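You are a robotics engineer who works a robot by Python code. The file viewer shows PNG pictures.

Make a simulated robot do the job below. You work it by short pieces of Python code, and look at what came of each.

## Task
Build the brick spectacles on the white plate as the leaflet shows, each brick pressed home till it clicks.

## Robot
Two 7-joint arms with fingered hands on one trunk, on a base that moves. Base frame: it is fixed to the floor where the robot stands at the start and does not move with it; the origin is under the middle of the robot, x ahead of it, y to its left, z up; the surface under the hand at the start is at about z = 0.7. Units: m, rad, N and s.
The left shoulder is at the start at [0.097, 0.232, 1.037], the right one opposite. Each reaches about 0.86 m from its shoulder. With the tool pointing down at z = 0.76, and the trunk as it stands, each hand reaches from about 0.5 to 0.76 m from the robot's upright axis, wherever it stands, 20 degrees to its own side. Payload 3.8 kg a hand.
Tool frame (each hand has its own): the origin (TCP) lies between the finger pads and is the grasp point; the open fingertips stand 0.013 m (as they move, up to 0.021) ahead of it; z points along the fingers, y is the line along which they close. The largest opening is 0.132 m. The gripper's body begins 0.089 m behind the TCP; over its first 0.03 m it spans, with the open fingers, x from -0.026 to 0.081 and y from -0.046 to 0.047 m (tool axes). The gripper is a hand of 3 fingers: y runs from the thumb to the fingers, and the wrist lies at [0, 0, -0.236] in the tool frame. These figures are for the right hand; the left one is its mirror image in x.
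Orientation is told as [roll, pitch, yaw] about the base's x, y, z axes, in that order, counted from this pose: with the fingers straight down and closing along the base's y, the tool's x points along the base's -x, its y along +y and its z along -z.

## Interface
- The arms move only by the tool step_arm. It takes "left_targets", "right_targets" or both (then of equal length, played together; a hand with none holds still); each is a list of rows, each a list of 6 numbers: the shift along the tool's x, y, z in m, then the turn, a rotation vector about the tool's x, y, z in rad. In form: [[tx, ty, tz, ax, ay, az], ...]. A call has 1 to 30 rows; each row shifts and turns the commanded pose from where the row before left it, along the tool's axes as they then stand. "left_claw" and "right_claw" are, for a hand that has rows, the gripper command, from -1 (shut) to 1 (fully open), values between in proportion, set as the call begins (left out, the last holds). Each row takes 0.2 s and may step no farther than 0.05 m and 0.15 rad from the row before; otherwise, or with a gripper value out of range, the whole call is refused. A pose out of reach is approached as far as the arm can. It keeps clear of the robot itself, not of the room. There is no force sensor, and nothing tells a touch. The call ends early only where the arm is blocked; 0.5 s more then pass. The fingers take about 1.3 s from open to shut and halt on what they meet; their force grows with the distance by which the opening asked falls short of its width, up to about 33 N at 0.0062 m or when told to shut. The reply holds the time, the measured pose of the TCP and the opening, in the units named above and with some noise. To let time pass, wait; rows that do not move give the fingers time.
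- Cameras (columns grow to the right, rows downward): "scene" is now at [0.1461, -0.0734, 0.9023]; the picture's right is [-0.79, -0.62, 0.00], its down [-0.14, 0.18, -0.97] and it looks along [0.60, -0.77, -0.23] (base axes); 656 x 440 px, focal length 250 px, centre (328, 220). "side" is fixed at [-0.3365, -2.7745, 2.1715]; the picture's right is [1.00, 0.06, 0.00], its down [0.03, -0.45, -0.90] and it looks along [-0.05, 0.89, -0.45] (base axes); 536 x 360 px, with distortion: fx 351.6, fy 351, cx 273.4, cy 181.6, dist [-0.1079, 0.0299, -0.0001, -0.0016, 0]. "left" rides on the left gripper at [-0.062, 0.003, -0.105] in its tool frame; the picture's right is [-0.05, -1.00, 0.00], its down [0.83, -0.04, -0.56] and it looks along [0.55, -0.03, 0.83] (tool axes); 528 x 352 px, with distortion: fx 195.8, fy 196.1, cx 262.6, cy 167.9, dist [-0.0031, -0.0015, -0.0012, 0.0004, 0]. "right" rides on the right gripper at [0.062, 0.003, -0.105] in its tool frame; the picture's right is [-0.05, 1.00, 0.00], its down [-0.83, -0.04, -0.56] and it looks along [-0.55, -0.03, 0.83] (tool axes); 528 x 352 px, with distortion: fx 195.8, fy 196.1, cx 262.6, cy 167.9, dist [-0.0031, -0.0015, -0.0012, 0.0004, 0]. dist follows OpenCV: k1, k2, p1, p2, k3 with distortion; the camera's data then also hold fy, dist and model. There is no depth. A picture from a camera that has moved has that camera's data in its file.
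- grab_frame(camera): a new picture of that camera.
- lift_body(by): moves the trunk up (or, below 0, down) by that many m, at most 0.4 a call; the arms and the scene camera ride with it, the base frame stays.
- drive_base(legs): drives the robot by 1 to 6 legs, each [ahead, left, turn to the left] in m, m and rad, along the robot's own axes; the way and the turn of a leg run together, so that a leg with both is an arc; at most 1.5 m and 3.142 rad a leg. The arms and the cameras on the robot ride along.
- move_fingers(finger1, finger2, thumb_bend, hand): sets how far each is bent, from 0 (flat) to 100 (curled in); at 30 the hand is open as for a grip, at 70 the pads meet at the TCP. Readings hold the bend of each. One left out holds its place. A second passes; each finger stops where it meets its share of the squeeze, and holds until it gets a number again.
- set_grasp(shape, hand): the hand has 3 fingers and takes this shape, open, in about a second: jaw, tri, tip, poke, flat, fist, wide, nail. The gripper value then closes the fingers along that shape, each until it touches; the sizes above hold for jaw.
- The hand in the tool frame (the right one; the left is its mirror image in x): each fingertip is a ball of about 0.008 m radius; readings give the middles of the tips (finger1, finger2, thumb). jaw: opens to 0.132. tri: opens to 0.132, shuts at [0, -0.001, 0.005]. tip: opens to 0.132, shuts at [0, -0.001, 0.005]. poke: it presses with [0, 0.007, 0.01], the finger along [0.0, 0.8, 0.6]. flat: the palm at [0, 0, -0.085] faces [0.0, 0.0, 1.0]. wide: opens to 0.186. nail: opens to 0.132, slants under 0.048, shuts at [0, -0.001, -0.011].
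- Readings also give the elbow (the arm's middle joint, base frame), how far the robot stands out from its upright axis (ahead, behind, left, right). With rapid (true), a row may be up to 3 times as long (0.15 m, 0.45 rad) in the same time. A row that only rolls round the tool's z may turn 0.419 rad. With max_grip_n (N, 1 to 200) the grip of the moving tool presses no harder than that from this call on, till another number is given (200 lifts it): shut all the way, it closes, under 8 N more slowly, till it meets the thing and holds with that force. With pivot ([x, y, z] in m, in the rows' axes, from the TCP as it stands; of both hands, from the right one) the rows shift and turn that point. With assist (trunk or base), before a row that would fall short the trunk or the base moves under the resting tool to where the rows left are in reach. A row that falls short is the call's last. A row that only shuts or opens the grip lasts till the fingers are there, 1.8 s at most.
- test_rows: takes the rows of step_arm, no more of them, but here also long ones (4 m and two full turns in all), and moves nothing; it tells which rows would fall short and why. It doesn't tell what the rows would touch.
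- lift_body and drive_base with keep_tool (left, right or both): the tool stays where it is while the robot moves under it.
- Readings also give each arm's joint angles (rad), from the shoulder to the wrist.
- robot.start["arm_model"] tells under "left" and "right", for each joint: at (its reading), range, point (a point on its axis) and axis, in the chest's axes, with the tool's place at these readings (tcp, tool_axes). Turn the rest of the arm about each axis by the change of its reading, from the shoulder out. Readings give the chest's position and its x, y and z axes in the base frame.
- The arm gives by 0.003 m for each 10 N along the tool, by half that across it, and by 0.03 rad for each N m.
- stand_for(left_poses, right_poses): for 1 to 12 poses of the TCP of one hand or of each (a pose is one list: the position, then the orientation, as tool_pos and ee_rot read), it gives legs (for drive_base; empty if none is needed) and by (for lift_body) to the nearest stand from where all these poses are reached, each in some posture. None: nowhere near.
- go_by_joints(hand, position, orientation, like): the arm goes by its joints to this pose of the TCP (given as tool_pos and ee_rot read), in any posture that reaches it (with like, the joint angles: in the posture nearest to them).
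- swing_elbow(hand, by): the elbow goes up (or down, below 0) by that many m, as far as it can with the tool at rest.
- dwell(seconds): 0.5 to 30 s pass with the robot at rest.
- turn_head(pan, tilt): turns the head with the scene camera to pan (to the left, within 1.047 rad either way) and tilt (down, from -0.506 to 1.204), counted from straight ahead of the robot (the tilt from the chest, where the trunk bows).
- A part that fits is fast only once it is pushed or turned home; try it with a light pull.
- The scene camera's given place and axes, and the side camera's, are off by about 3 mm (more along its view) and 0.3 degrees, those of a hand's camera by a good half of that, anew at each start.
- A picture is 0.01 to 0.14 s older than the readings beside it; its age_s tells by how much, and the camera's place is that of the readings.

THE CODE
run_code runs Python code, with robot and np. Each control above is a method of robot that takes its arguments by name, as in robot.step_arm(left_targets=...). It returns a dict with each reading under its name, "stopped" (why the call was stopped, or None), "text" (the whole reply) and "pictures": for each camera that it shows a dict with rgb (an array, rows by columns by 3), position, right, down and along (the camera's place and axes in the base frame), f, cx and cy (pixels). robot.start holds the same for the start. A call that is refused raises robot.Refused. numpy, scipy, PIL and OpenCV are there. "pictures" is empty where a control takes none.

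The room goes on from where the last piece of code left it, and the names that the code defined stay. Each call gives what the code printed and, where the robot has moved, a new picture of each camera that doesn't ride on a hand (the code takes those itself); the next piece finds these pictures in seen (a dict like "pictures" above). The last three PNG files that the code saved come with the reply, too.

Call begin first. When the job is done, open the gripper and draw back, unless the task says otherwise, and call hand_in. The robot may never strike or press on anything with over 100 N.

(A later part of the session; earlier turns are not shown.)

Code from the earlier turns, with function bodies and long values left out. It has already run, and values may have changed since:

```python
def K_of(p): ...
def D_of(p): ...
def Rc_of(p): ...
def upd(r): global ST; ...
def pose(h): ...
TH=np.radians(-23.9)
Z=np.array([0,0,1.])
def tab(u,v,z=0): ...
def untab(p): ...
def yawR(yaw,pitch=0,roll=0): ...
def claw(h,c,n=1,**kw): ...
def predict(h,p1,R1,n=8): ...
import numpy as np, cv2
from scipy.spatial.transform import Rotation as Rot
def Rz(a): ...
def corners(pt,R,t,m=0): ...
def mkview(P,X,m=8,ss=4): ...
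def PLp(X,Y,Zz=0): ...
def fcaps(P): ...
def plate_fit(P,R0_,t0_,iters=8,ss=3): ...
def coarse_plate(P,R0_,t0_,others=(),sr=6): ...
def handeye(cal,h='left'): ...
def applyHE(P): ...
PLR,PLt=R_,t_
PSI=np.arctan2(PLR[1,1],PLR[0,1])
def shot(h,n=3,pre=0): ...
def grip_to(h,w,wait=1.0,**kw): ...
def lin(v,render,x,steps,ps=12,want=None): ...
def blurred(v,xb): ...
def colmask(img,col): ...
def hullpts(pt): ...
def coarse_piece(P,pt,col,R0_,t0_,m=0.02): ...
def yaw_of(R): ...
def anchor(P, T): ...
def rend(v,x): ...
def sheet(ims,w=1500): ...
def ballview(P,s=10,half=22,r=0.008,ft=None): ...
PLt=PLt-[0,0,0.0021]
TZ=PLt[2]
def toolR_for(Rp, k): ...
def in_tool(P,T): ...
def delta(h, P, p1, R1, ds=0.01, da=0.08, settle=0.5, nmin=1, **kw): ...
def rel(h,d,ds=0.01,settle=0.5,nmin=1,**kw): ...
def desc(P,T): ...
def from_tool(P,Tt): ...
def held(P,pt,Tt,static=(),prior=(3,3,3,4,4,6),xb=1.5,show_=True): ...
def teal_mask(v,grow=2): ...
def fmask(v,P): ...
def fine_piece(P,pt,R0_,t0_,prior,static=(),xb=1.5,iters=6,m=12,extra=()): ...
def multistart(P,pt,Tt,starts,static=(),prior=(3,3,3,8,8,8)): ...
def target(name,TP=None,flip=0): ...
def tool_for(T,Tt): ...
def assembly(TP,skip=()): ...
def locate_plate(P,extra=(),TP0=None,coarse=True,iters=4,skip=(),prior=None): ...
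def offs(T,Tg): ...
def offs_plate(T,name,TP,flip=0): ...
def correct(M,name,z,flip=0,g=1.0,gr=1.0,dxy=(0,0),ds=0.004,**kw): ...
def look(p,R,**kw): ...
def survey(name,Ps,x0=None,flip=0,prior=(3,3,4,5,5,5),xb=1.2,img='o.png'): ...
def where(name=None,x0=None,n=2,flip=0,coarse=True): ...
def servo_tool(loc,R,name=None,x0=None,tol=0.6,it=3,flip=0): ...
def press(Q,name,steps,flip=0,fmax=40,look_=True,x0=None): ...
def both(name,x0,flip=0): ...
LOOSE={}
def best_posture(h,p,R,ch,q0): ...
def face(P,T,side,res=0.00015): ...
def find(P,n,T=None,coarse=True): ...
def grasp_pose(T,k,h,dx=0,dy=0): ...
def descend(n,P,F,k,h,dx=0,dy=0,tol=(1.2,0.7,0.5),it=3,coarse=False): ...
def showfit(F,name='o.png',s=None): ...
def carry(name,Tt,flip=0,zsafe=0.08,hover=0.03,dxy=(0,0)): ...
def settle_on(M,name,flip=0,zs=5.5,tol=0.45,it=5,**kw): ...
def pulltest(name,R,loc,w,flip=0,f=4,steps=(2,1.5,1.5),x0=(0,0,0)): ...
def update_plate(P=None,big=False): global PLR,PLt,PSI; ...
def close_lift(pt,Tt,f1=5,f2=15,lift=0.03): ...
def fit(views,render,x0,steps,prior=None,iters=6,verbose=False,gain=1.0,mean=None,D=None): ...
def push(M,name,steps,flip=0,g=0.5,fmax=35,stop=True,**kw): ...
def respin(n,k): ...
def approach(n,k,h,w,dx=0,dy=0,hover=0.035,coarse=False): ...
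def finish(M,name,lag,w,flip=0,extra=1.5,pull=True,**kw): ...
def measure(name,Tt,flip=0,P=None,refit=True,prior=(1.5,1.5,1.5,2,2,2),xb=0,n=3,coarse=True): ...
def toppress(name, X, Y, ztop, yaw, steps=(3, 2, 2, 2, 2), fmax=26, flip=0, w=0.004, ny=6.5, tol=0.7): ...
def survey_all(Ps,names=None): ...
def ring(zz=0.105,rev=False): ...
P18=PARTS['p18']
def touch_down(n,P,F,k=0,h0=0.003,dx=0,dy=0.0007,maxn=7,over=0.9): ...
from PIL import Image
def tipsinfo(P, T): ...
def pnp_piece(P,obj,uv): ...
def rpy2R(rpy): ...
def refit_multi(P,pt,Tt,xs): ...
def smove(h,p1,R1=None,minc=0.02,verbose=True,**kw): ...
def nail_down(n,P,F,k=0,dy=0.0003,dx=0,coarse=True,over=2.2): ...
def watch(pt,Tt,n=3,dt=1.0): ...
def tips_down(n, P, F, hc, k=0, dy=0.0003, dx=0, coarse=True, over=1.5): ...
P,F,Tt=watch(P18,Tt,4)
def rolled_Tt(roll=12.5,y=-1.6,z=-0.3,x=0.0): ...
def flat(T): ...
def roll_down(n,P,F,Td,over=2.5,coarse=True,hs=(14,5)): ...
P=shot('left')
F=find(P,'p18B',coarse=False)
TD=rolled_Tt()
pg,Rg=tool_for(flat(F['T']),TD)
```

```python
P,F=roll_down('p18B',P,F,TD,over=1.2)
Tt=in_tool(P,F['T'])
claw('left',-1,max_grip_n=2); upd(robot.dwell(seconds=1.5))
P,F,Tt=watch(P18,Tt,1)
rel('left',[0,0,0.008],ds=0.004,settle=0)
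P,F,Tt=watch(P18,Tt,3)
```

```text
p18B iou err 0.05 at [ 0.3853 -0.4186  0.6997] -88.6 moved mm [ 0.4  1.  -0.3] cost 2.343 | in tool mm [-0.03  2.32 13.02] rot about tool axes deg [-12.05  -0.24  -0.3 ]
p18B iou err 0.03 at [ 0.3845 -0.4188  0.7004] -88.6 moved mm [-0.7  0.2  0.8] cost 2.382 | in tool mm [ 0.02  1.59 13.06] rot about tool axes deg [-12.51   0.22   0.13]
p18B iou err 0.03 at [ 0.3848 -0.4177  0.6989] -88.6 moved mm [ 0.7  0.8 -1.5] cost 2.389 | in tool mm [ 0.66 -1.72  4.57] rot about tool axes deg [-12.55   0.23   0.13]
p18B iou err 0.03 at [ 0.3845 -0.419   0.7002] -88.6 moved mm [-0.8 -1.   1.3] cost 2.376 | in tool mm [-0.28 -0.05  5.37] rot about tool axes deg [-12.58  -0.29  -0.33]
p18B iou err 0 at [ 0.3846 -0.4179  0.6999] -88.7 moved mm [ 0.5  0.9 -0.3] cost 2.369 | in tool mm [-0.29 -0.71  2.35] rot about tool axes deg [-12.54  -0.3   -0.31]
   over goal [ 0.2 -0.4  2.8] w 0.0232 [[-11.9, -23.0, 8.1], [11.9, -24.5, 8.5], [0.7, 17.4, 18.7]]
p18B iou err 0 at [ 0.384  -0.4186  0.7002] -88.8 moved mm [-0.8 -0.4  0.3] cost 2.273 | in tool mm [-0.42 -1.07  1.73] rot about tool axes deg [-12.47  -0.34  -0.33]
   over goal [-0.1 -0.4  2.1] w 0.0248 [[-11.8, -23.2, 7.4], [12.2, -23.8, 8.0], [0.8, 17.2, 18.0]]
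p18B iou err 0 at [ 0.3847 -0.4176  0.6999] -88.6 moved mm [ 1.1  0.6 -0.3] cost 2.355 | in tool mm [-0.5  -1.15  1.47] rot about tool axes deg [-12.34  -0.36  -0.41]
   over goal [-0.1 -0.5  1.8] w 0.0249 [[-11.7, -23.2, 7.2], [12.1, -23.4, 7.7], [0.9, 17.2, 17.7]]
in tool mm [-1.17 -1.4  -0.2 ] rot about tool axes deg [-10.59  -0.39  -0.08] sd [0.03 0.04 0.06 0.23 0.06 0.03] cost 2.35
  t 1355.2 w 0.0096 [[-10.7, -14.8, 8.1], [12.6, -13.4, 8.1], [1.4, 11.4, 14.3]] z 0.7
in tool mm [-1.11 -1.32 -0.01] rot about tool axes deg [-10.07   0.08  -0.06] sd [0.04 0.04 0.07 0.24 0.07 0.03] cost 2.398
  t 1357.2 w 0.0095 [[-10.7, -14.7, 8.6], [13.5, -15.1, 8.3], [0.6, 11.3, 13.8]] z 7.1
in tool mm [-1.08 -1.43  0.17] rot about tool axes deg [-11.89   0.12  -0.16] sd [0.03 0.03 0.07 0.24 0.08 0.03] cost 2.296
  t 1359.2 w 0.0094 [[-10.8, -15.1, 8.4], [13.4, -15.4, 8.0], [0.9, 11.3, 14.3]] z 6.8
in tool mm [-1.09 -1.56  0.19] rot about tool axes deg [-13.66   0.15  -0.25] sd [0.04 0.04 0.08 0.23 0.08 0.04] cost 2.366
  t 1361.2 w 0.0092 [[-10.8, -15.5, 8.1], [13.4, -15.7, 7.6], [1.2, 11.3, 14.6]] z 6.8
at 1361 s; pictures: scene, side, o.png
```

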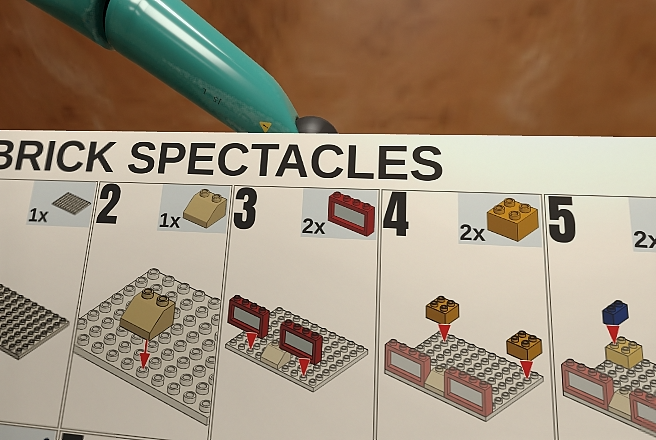

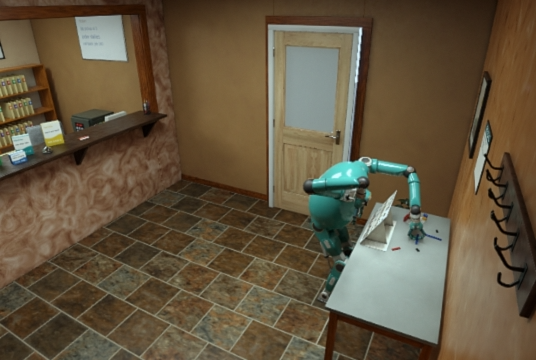

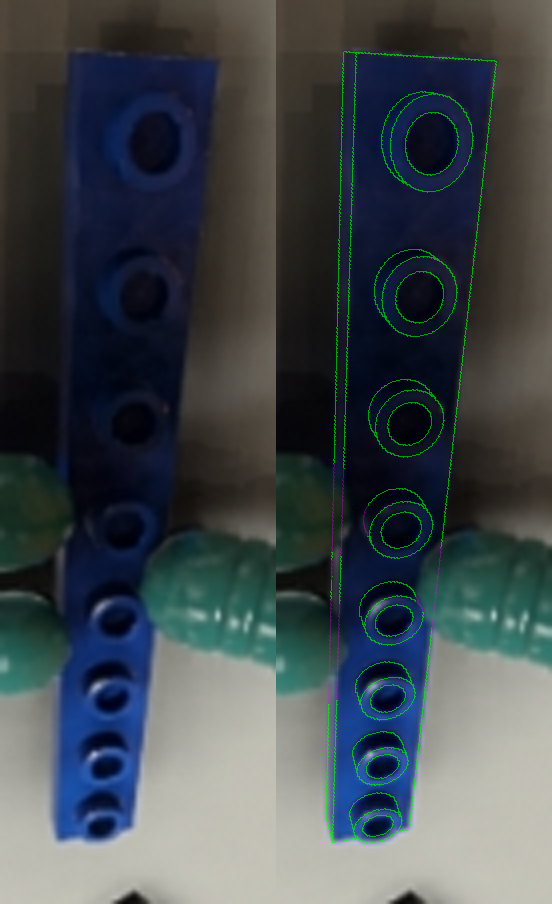

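```python
P,F,Tt=watch(P18,Tt,5,1.5)
```

```text
in tool mm [-1.1  -1.41  0.4 ] rot about tool axes deg [-12.3    0.15  -0.02] sd [0.04 0.04 0.08 0.26 0.08 0.04] cost 2.364
  t 1362.2 w 0.0088 [[-10.8, -15.2, 8.7], [13.4, -15.3, 8.2], [1.1, 11.8, 14.5]] z 6.5
in tool mm [-1.12 -1.39  0.4 ] rot about tool axes deg [-12.07   0.11  -0.02] sd [0.04 0.04 0.07 0.25 0.08 0.04] cost 2.342
  t 1364.8 w 0.0088 [[-10.8, -15.1, 8.7], [13.4, -15.3, 8.3], [1.1, 11.8, 14.5]] z 6.6
in tool mm [-1.12 -1.39  0.4 ] rot about tool axes deg [-12.06   0.11  -0.02] sd [0.04 0.04 0.08 0.25 0.08 0.04] cost 2.325
  t 1367.3 w 0.0088 [[-10.8, -15.1, 8.8], [13.4, -15.3, 8.3], [1.1, 11.8, 14.5]] z 6.6
in tool mm [-1.1  -1.39  0.44] rot about tool axes deg [-12.1    0.14  -0.02] sd [0.03 0.04 0.07 0.24 0.08 0.04] cost 2.431
  t 1369.8 w 0.0088 [[-10.8, -15.2, 8.8], [13.4, -15.3, 8.3], [1.1, 11.8, 14.5]] z 6.6
in tool mm [-1.11 -1.39  0.42] rot about tool axes deg [-12.08   0.12  -0.02] sd [0.03 0.04 0.07 0.25 0.08 0.04] cost 2.35
  t 1372.3 w 0.0088 [[-10.8, -15.2, 8.8], [13.4, -15.3, 8.3], [1.1, 11.8, 14.5]] z 6.6
at 1372 s; pictures: scene, side, o.png
```

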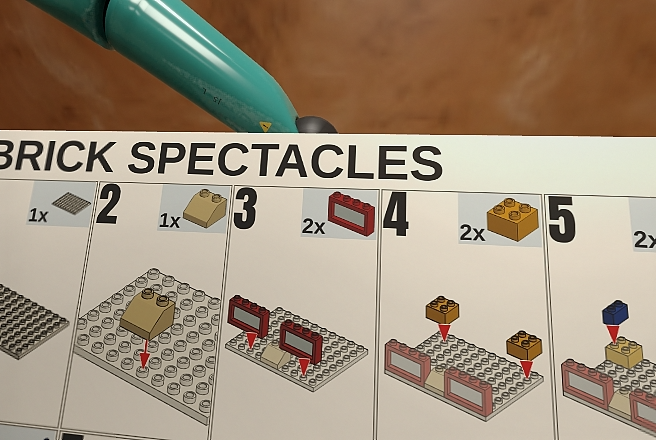

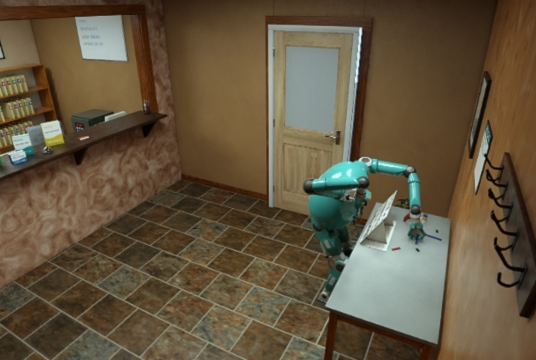

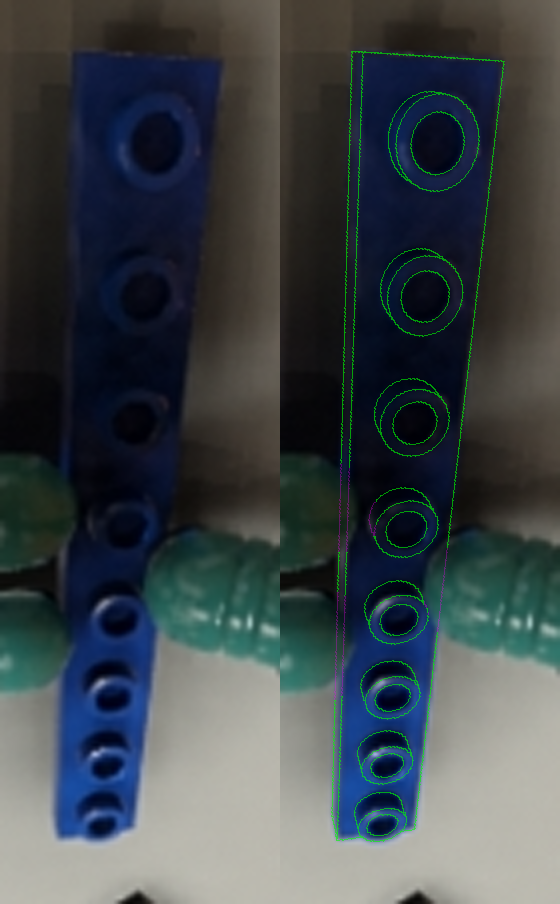

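```python
def carry(name,Tt,flip=0,zsafe=0.08,hover=0.03,dxy=(0,0),minc=0.02):
    Tg=target(name,None,flip); Tg=(Tg[0],Tg[1]+PLR@[dxy[0]*1e-3,dxy[1]*1e-3,0]); p1,R1=tool_for(Tg,Tt); p0,Ra=pose('left')
    zt=TZ+zsafe+Tt[1][2]
    if p0[2]<zt: smove('left',np.r_[p0[:2],zt],Ra,ds=0.01,verbose=False,minc=minc)
    smove('left',np.r_[p1[:2],max(zt,p1[2]+hover)],R1,ds=0.015,da=0.07,minc=minc)
    if zt>p1[2]+hover: smove('left',p1+hover*Z,R1,ds=0.008,minc=minc)
def big(P,name='a.png'): Image.fromarray(P['rgb']).resize((1056,704),Image.LANCZOS).save(name)
carry('armL',Tt,zsafe=0.07,hover=0.02)
M=measure('armL',Tt); showfit(M['F']); big(M['P'])
```

```text
left at [ 0.356  -0.0891  0.7716] err mm [-1.7  0.1  1. ] rad 0.005 q [ 2.01  1.32 -2.06  1.67 -1.57  1.02  2.05] clr 0.144
left at [ 0.3591 -0.0879  0.7658] err mm [1.6 0.  0.7] rad 0.005 q [ 1.98  1.3  -2.08  1.65 -1.57  1.    2.05] clr 0.143
off XYZ [-2.65  0.74 21.32] rot [0.56 0.39 0.27] | plate [ 0.3  0.2 -0.8] [-0.   -0.01  0.07] 3.327 | in tool mm [-1.41 -2.59  0.82] rot about tool axes deg [-11.66   0.91  -0.51] 2.355
at 1383 s; pictures: scene, side, o.png, a.png
```

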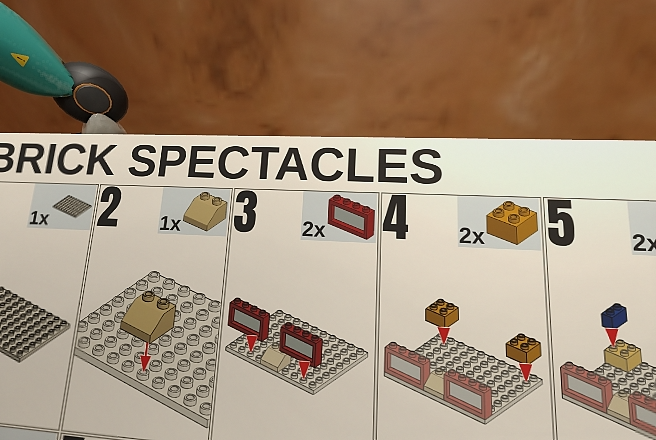

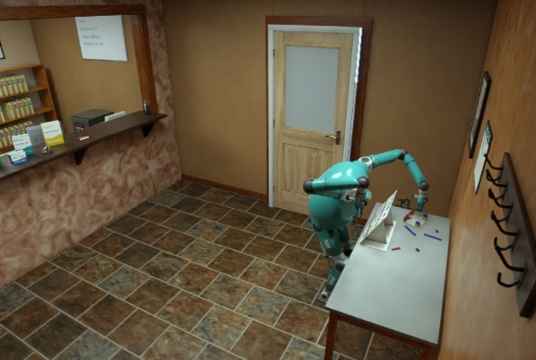

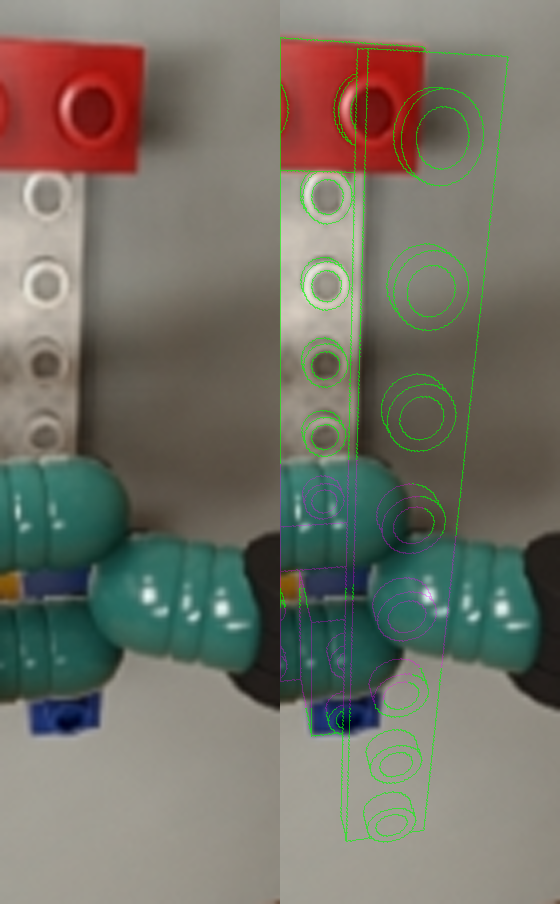

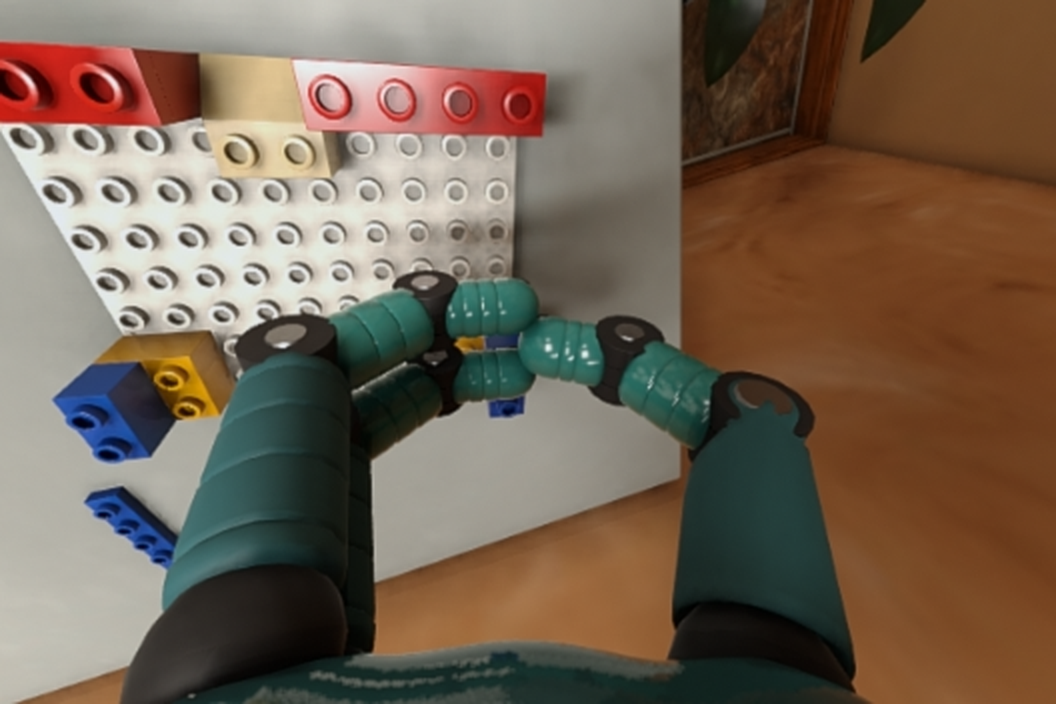

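```python
rel('left',[0,0,0.05],ds=0.015); grip_to('left',0.045,wait=0)
smove('left',tab(0.39,-0.39,TZ+0.12),yawR(TH+np.pi),ds=0.025)
P=shot('left'); big(P)
```

```text
left at [ 0.3902 -0.3907  0.8211] err mm [-0.1 -0.7  0.9] rad 0.012 q [ 2.07  0.76 -1.84  1.43 -1.29  1.13  2.6 ] clr 0.115
at 1391 s; pictures: scene, side, a.png
```

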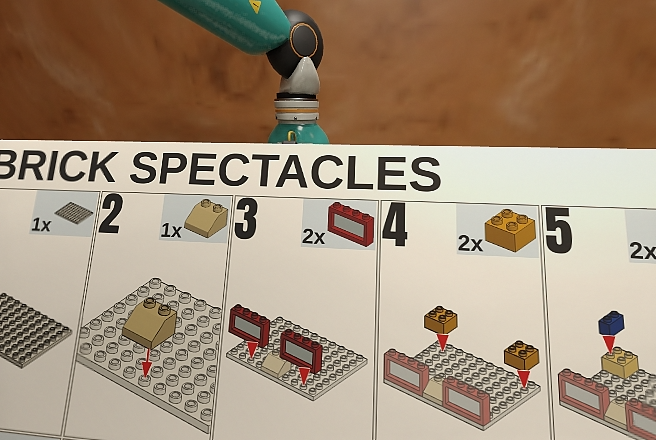

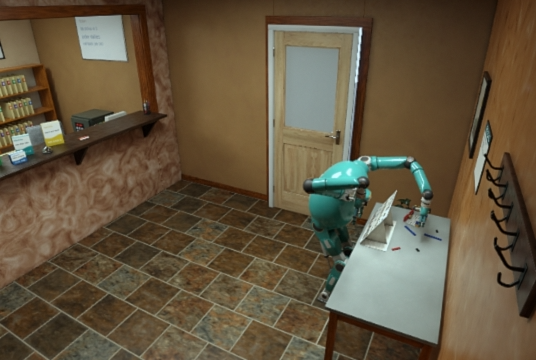

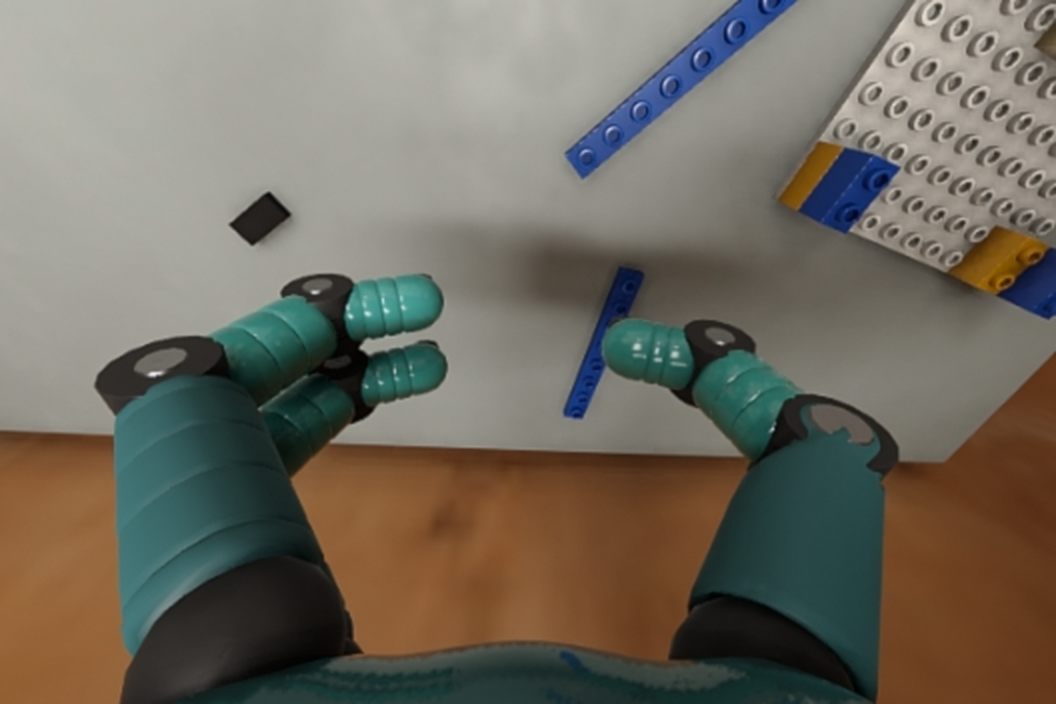

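```python
def backp(P,uv,z):
    n=cv2.undistortPoints(np.array(uv,float).reshape(-1,1,2),K_of(P),D_of(P)).reshape(-1,2); d=np.c_[n,np.ones(len(n))]@Rc_of(P).T; c=np.array(P['position'])
    return c+d*((z-c[2])/d[:,2])[:,None]
X_=backp(P,np.array([(587,157),(612,134),(640,110),(670,85),(702,58),(735,31)])/2-0.25,TZ+0.0098)
print([untab(x) for x in X_],np.linalg.norm(np.diff(X_,axis=0),axis=1))
d_=X_[0]-X_[-1]; d_/=np.linalg.norm(d_); c_=X_[0]-0.056*d_
LOOSE['p18B']=('p18',LOOSE['p18B'][1],(Rz(np.arctan2(d_[1],d_[0])),np.r_[c_[:2],TZ])); print(untab(c_),np.degrees(np.arctan2(d_[1],d_[0])-TH))
Tp=LOOSE['p18B'][2]; print('in plate frame',np.round([PLR.T@(c-PLt)*1000 for c in corners(P18,*Tp)[::2]],1))
pg,Rg=tool_for(Tp,TD); print(predict('left',pg+0.03*Z,Rg)); print(predict('left',pg,Rg))
hand=[pg+Rg@[x,y,z] for x in(-0.022,0.022) for y,z in((-0.062,-0.05),(0.062,-0.05))]; print(np.round([PLR.T@(c-PLt)*1000 for c in hand]))
```

```text
[array([ 0.3595, -0.36  ,  0.71  ]), array([ 0.3484, -0.3492,  0.71  ]), array([ 0.3374, -0.3377,  0.71  ]), array([ 0.3266, -0.3261,  0.71  ]), array([ 0.3156, -0.3144,  0.71  ]), array([ 0.3052, -0.303 ,  0.71  ])] [0.0155 0.0159 0.0159 0.016  0.0154]
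[ 0.3208 -0.3194  0.71  ] -46.388459401029706
in plate frame [[136.2 -27.9   0. ]
 [122.8 -20.2   0. ]
 [199.8  82.6   0. ]
 [186.4  90.3   0. ]]
({'upper': 0.134, 'fore': 0.056, 'hand': 0.063, 'cam': 0.035, 'fing': 0.053}, np.float64(0.45727733565849293), np.float64(7.209619496978558e-07), array([ 2.0178,  0.8304, -2.0632,  1.8342, -1.7966,  0.9723,  2.2879]))
({'upper': 0.118, 'fore': 0.049, 'hand': 0.058, 'cam': 0.031, 'fing': 0.048}, np.float64(0.45650061137130926), np.float64(7.747562083168764e-07), array([ 1.9656,  0.7851, -2.0866,  1.7809, -1.8389,  0.9326,  2.3108]))
[[109.  36.  62.]
 [213. -24.  35.]
 [130.  74.  62.]
 [235.  14.  35.]]
at 1391 s; pictures: none, as the robot has not moved
```

```python
def roll_approach(n,Td,w=0.025,hover=0.03,coarse=True,minc=0.02):
    pg,Rg=tool_for(flat(LOOSE[n][2]),Td); pa,_=pose('left')
    smove('left',np.r_[pg[:2],max(pa[2],pg[2]+hover)],Rg,ds=0.02,verbose=False,minc=minc); grip_to('left',w,wait=1.2)
    smove('left',pg+hover*Z,Rg,ds=0.015,minc=minc)
    P=shot('left'); F=find(P,n,coarse=coarse); F=find(P,n,coarse=False); showfit(F,'o1.png'); return P,F
P,F=roll_approach('p18B',TD)
P,F=roll_down('p18B',P,F,TD,over=2.5)
Tt=in_tool(P,F['T'])
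claw('left',-1,max_grip_n=2); upd(robot.dwell(seconds=1.0))
P,F,Tt=watch(P18,Tt,1)
rel('left',[0,0,0.010],ds=0.005,settle=0)
P,F,Tt=watch(P18,Tt,2,0.5)
```

```text
left at [ 0.3198 -0.3209  0.7261] err mm [-0.1 -0.5 -3.5] rad 0.003 q [ 2.01  0.84 -2.04  1.83 -1.8   1.    2.28] clr 0.036
p18B iou err 0.03 at [ 0.3208 -0.3187  0.6997] -46.4 moved mm [ 0.3  0.7 -0.5] cost 2.533 | in tool mm [-0.91  3.63 26.43] rot about tool axes deg [-12.3    0.16  -0.02]
p18B iou err 0 at [ 0.3208 -0.3187  0.6997] -46.3 moved mm [0. 0. 0.] cost 2.538 | in tool mm [-0.91  3.62 26.43] rot about tool axes deg [-12.19   0.14  -0.03]
p18B iou err 0.03 at [ 0.321  -0.3176  0.6999] -46.4 moved mm [0.6 0.9 0.2] cost 2.416 | in tool mm [-0.85  1.01 13.39] rot about tool axes deg [-12.33  -0.37   0.04]
p18B iou err 0.04 at [ 0.3211 -0.3182  0.6998] -46.3 moved mm [-0.1 -0.6 -0.1] cost 2.395 | in tool mm [0.55 0.18 4.5 ] rot about tool axes deg [-12.18   0.28  -0.03]
p18B iou err 0 at [ 0.3219 -0.3169  0.6995] -46.4 moved mm [ 1.2  0.9 -0.2] cost 2.3 | in tool mm [ 0.6  -0.98  1.63] rot about tool axes deg [-12.02   0.21  -0.03]
   over goal [-0.   0.6  2. ] w 0.0254 [[-13.6, -24.2, 9.0], [11.5, -22.6, 7.7], [-0.9, 17.2, 17.3]]
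p18B iou err 0 at [ 0.3222 -0.3195  0.7008] -46.4 moved mm [-0.7 -2.5  1.3] cost 2.295 | in tool mm [ 0.54 -1.28  1.5 ] rot about tool axes deg [-11.99   0.27   0.01]
   over goal [-0.3  0.5  1.8] w 0.0247 [[-12.3, -23.3, 7.1], [11.3, -23.3, 8.0], [-0.9, 16.9, 17.1]]
p18B iou err 0 at [ 0.3214 -0.3174  0.6997] -46.4 moved mm [ 0.1  2.2 -1.2] cost 2.247 | in tool mm [ 0.33 -1.53  1.46] rot about tool axes deg [-11.79   0.18  -0.1 ]
   over goal [-0.4  0.2  1.7] w 0.0246 [[-12.1, -23.4, 7.1], [11.5, -23.5, 8.0], [-0.6, 16.8, 16.9]]
in tool mm [-0.85 -3.02  0.18] rot about tool axes deg [-11.91   0.09  -0.02] sd [0.03 0.03 0.06 0.22 0.07 0.03] cost 2.312
  t 1417.4 w 0.0083 [[-10.8, -15.1, 8.8], [12.7, -14.5, 8.6], [0.3, 8.6, 15.2]] z -0.8
in tool mm [-0.67 -3.87  3.45] rot about tool axes deg [-7.04  0.59  0.17] sd [0.05 0.04 0.09 0.26 0.09 0.03] cost 2.471
  t 1419.5 w 0.0047 [[-10.7, -14.7, 12.3], [13.9, -13.4, 13.1], [0.8, 8.5, 16.5]] z 4.7
in tool mm [-0.66 -3.88  3.46] rot about tool axes deg [-6.92  0.59  0.18] sd [0.05 0.04 0.1  0.26 0.1  0.02] cost 2.455
  t 1421.0 w 0.0046 [[-10.7, -14.7, 12.3], [13.8, -13.4, 13.1], [0.8, 8.5, 16.5]] z 4.5
at 1421 s; pictures: scene, side, o1.png, o.png
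```

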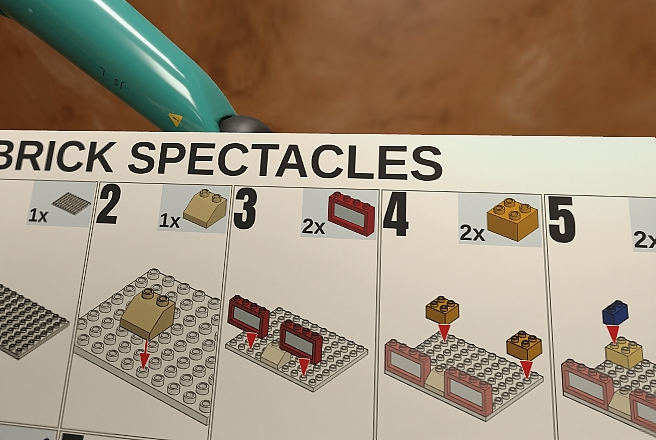

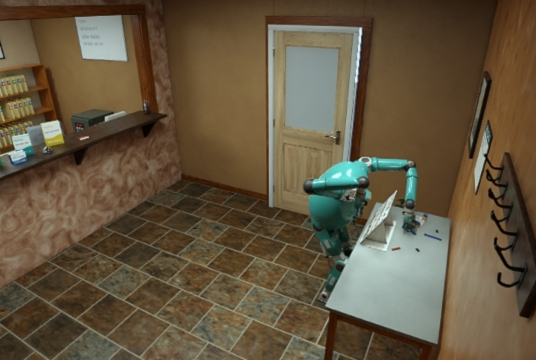

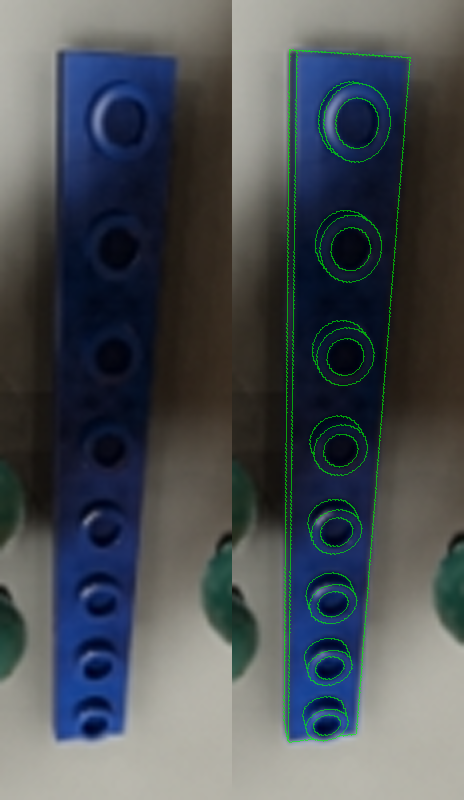

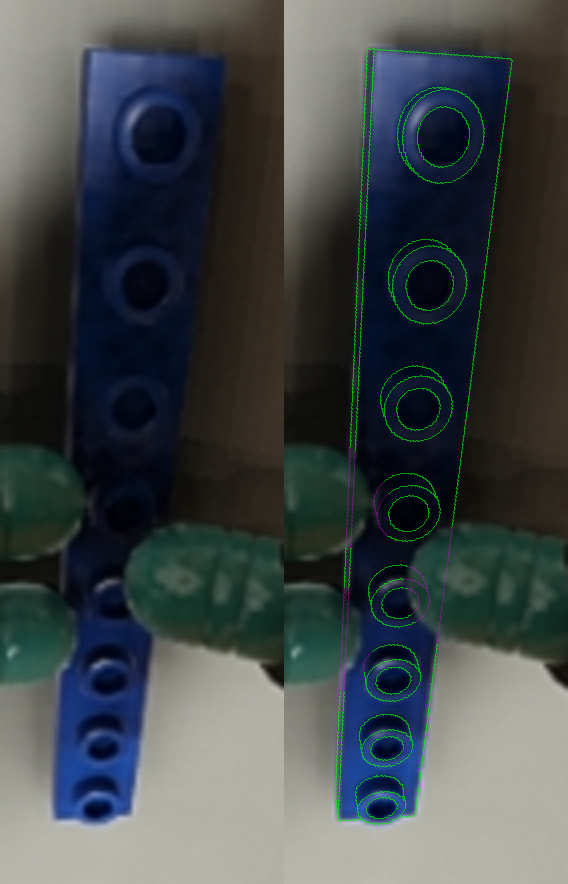

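```python
def Tplate(X,Y,Zz,yaw=0,pitch=0):
    return PLR@Rz(np.radians(yaw))@Rot.from_rotvec([0,np.radians(pitch),0]).as_matrix(),PLp(X*1e-3,Y*1e-3,Zz*1e-3)
pg,Rg=tool_for(Tplate(152,0,4.0),Tt)
print(np.degrees(np.linalg.norm(Rot.from_matrix(pose('left')[1].T@Rg).as_rotvec())))
smove('left',pg,Rg,ds=0.006,da=0.06)
P,F,Tt=watch(P18,Tt,1); print(np.round([PLR.T@(c-PLt)*1000 for c in corners(P18,*F['T'])[::2]],1)); big(P)
```

```text
60.1506096868294
Traceback (most recent call last):
  File "code138", line 5, in <module>
    smove('left',pg,Rg,ds=0.006,da=0.06)
    ~~~~~^^^^^^^^^^^^^^^^^^^^^^^^^^^^^^^
  File "code125", line 7, in smove
    if min(w.values())<minc or ee>0.02: raise RuntimeError(f'unsafe {w} {mm} {ee} {q}')
                                        ^^^^^^^^^^^^^^^^^^^^^^^^^^^^^^^^^^^^^^^^^^^^^^^
RuntimeError: unsafe {'upper': 0.123, 'fore': 0.034, 'hand': 0.033, 'cam': 0.035, 'fing': 0.009} 0.35337400496277027 1.924302402931526e-06 [ 2.0552  0.9519 -2.2123  1.9536 -1.8527  0.6939  1.2601]
at 1421 s; pictures: none, as the robot has not moved
```

```python
for X_ in (152,113):
    pg,Rg=tool_for(Tplate(X_,0,4.0),Tt); print(untab(pg),predict('left',pg,Rg)[0],[untab(pg+Rg@[0,y,z]) for y in(-0.06,0.06) for z in (-0.05,)])
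P=shot('left'); big(P)
```

```text
[ 0.2893 -0.3011  0.7072] {'upper': 0.123, 'fore': 0.034, 'hand': 0.033, 'cam': 0.035, 'fing': 0.009} [array([ 0.3405, -0.3167,  0.764 ]), array([ 0.2262, -0.2832,  0.7496])]
[ 0.3003 -0.2637  0.7072] {'upper': 0.124, 'fore': 0.04, 'hand': 0.044, 'cam': 0.037, 'fing': 0.02} [array([ 0.3515, -0.2792,  0.764 ]), array([ 0.2372, -0.2458,  0.7496])]
at 1423 s; pictures: scene, side, a.png
```

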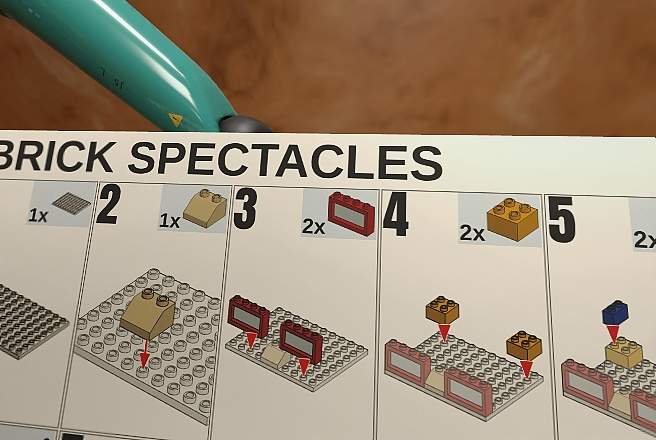

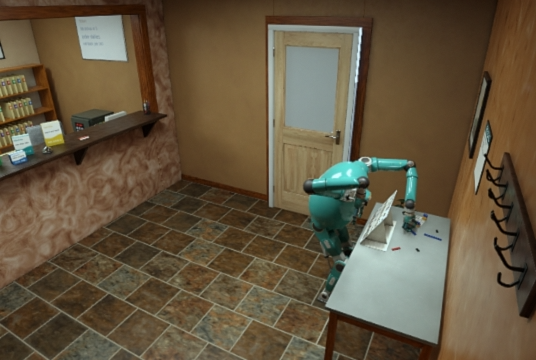

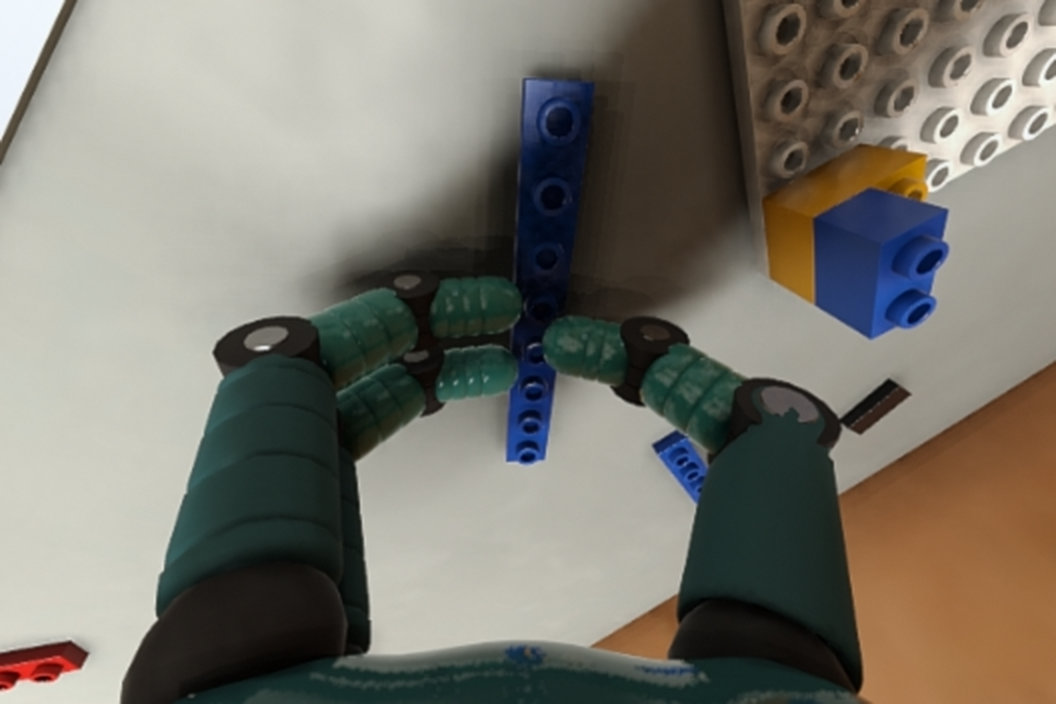

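```python
pg,Rg=tool_for(Tplate(152,16,4.0),Tt)
smove('left',pg,Rg,ds=0.006,da=0.06,minc=0.015)
P,F,Tt=watch(P18,Tt,1); print(np.round([PLR.T@(c-PLt)*1000 for c in corners(P18,*F['T'])[::2]],1)); big(P)
```

```text
left at [ 0.304  -0.3056  0.7075] err mm [-0.5  0.3  0.3] rad 0.002 q [ 2.02  0.94 -2.17  1.88 -1.79  0.71  1.18] clr 0.026
in tool mm [-0.81 -4.03  3.39] rot about tool axes deg [-4.88 -0.35  0.31] sd [0.06 0.04 0.09 0.23 0.08 0.02] cost 2.738
  t 1428.0 w 0.0044 [[-10.7, -14.4, 12.5], [11.8, -13.3, 11.4], [0.7, 8.9, 16.1]] z 4.4
[[ 88.3   8.    5.3]
 [ 88.4  23.5   5.8]
 [215.8   7.7   3. ]
 [215.9  23.2   3.6]]
at 1428 s; pictures: scene, side, o.png, a.png
```

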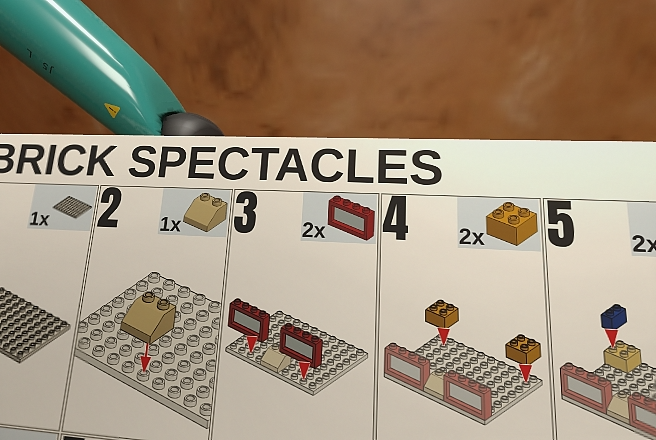

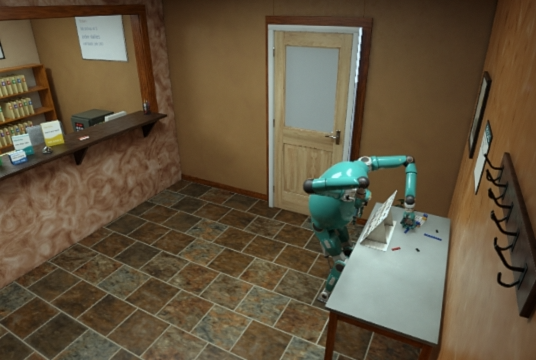

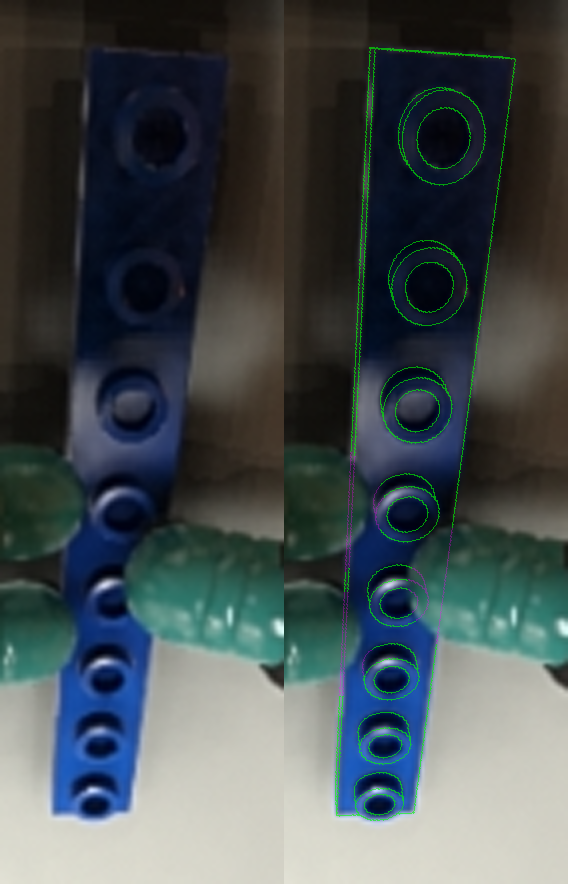

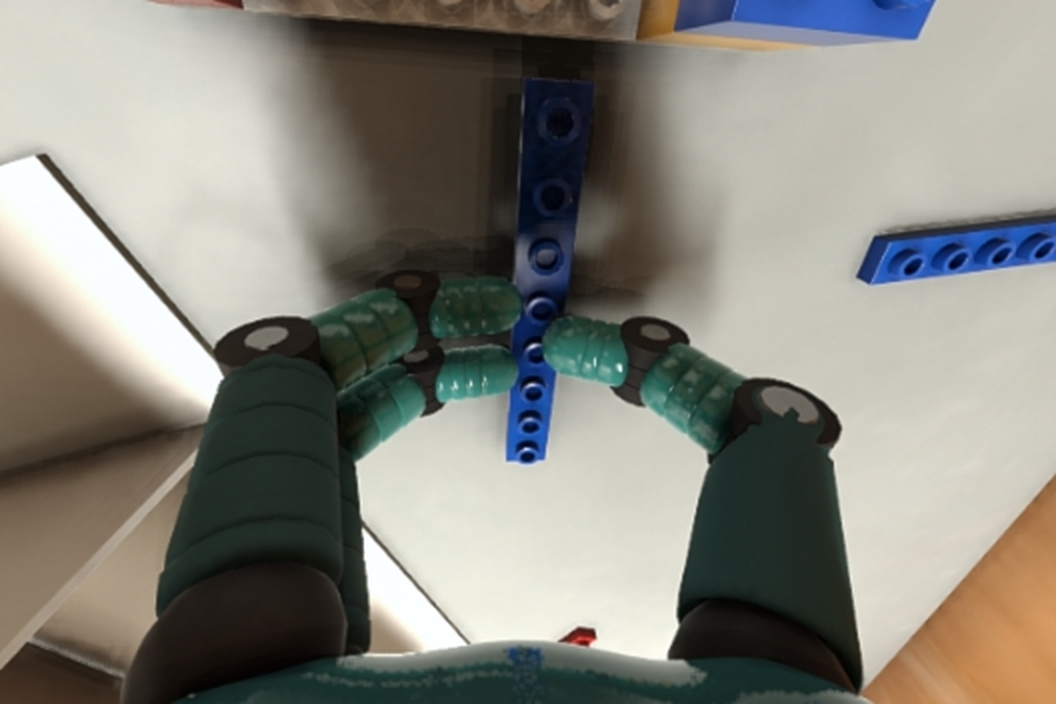

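```python
pg,Rg=tool_for(Tplate(152,16,10.5,pitch=5.6),Tt); smove('left',pg,Rg,ds=0.003,da=0.04,minc=0.015,verbose=False)
pg,Rg=tool_for(Tplate(113,16,10.0,pitch=5.6),Tt); smove('left',pg,Rg,ds=0.006,minc=0.015)
P,F,Tt=watch(P18,Tt,1); print(np.round([PLR.T@(c-PLt)*1000 for c in corners(P18,*F['T'])[::2]],1)); big(P)
```

```text
left at [ 0.316  -0.2678  0.71  ] err mm [ 0.8  0.5 -3.2] rad 0.007 q [ 2.02  0.98 -2.16  1.85 -1.74  0.81  1.08] clr 0.038
in tool mm [-0.64 -4.09  3.17] rot about tool axes deg [-4.73 -0.02  0.27] sd [0.05 0.04 0.08 0.31 0.08 0.02] cost 2.852
  t 1432.9 w 0.0045 [[-10.8, -14.4, 12.4], [11.7, -13.3, 11.1], [0.6, 8.9, 15.9]] z 7.0
[[ 49.    8.2  13.1]
 [ 48.9  23.7  13.1]
 [175.9   8.8   1. ]
 [175.8  24.3   0.9]]
at 1433 s; pictures: scene, side, o.png, a.png
```

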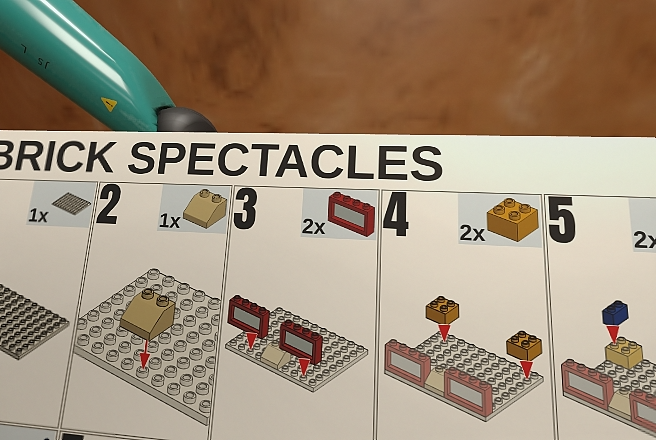

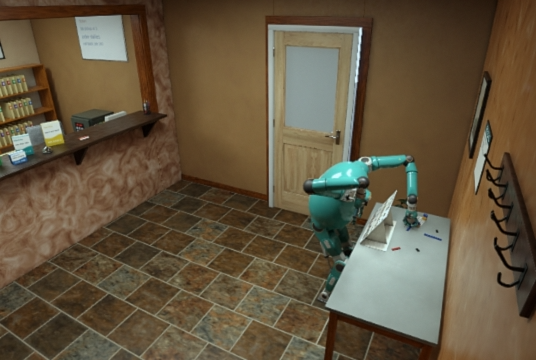

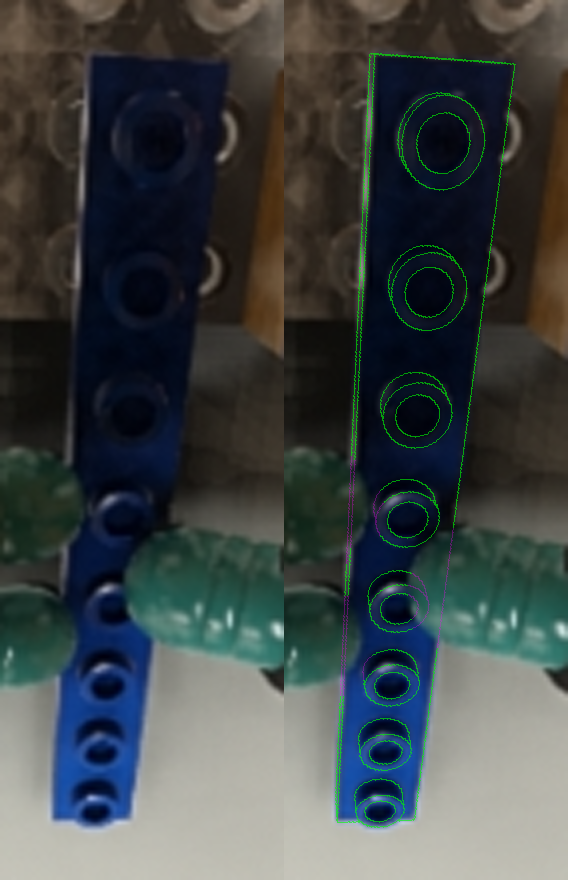

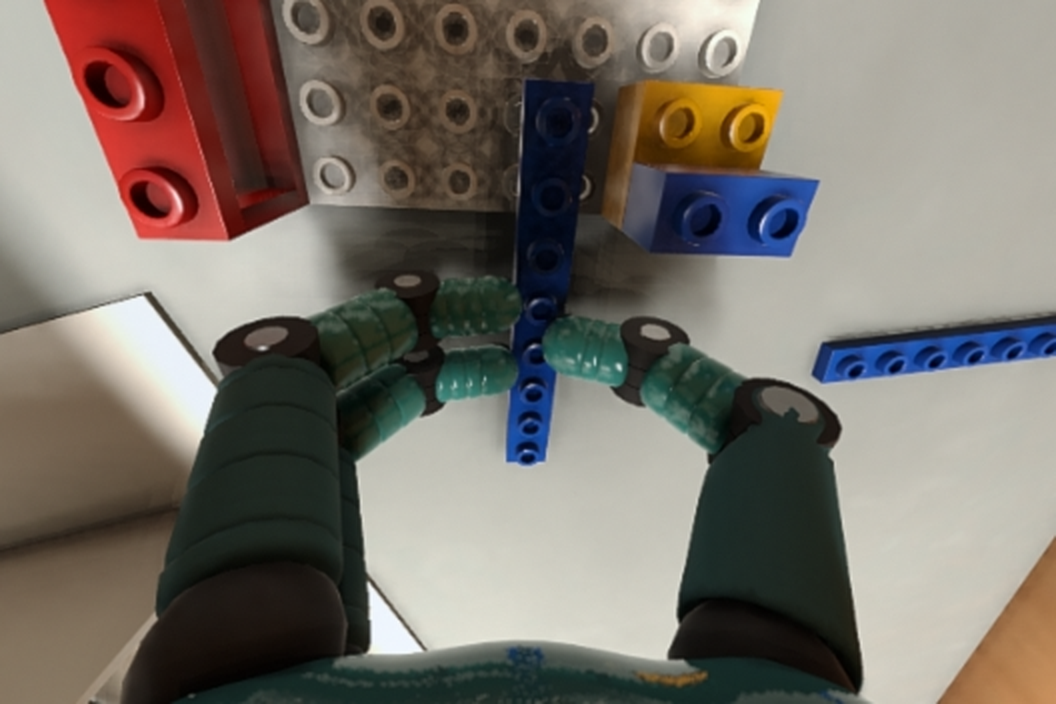

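```python
Tp=F['T']
grip_to('left',0.024,wait=1.0); rel('left',[0,0,0.02],ds=0.005)
P=shot('left'); F=held(P,P18,in_tool(P,Tp),static=assembly((PLR,PLt))); Tp=F['T']; print(np.round([PLR.T@(c-PLt)*1000 for c in corners(P18,*Tp)[::2]],1))
smove('left',PLp(0.115,0.04,0.075),yawR(PSI+np.pi/2),ds=0.015)
upd(robot.set_grasp(shape='jaw',hand='left')); grip_to('left',0.027,wait=1.5)
TJ=(np.diag([1.,-1.,-1.]),np.array([0,-0.0005,0.0095]))   # ball centres 4.5 mm over the piece's bottom
pg,Rg=tool_for(Tp,TJ); smove('left',pg+0.025*Z,Rg,ds=0.012,minc=0.015)
P=shot('left'); F=held(P,P18,in_tool(P,Tp),static=assembly((PLR,PLt))); Tp=F['T']; print(np.round([PLR.T@(c-PLt)*1000 for c in corners(P18,*Tp)[::2]],1)); big(P)
```

```text
in tool mm [ 2.02 -1.72 25.93] rot about tool axes deg [-4.25 -0.03  0.24] sd [0.12 0.07 0.21 0.44 0.15 0.04] cost 2.937
[[ 48.7   7.8  12.2]
 [ 48.7  23.3  12.4]
 [175.7   8.4   0.1]
 [175.6  24.    0.2]]
left at [ 0.3405 -0.2785  0.7746] err mm [-2.1 -0.2 -0.6] rad 0.004 q [ 2.08  1.04 -2.04  1.74 -1.38  0.94  0.72] clr 0.073
left at [ 0.32   -0.2675  0.7405] err mm [ 1.2  0.8 -0.4] rad 0.009 q [ 2.05  0.98 -2.12  1.79 -1.54  0.89  0.9 ] clr 0.047
in tool mm [ 3.52  0.26 35.22] rot about tool axes deg [ 0.5  -0.59 -0.31] sd [0.1  0.05 0.17 0.37 0.13 0.03] cost 2.914
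[[ 48.5   7.2  11.3]
 [ 48.4  22.8  11.4]
 [175.4   8.1  -1.6]
 [175.3  23.6  -1.5]]
at 1449 s; pictures: scene, side, o.png, a.png
```

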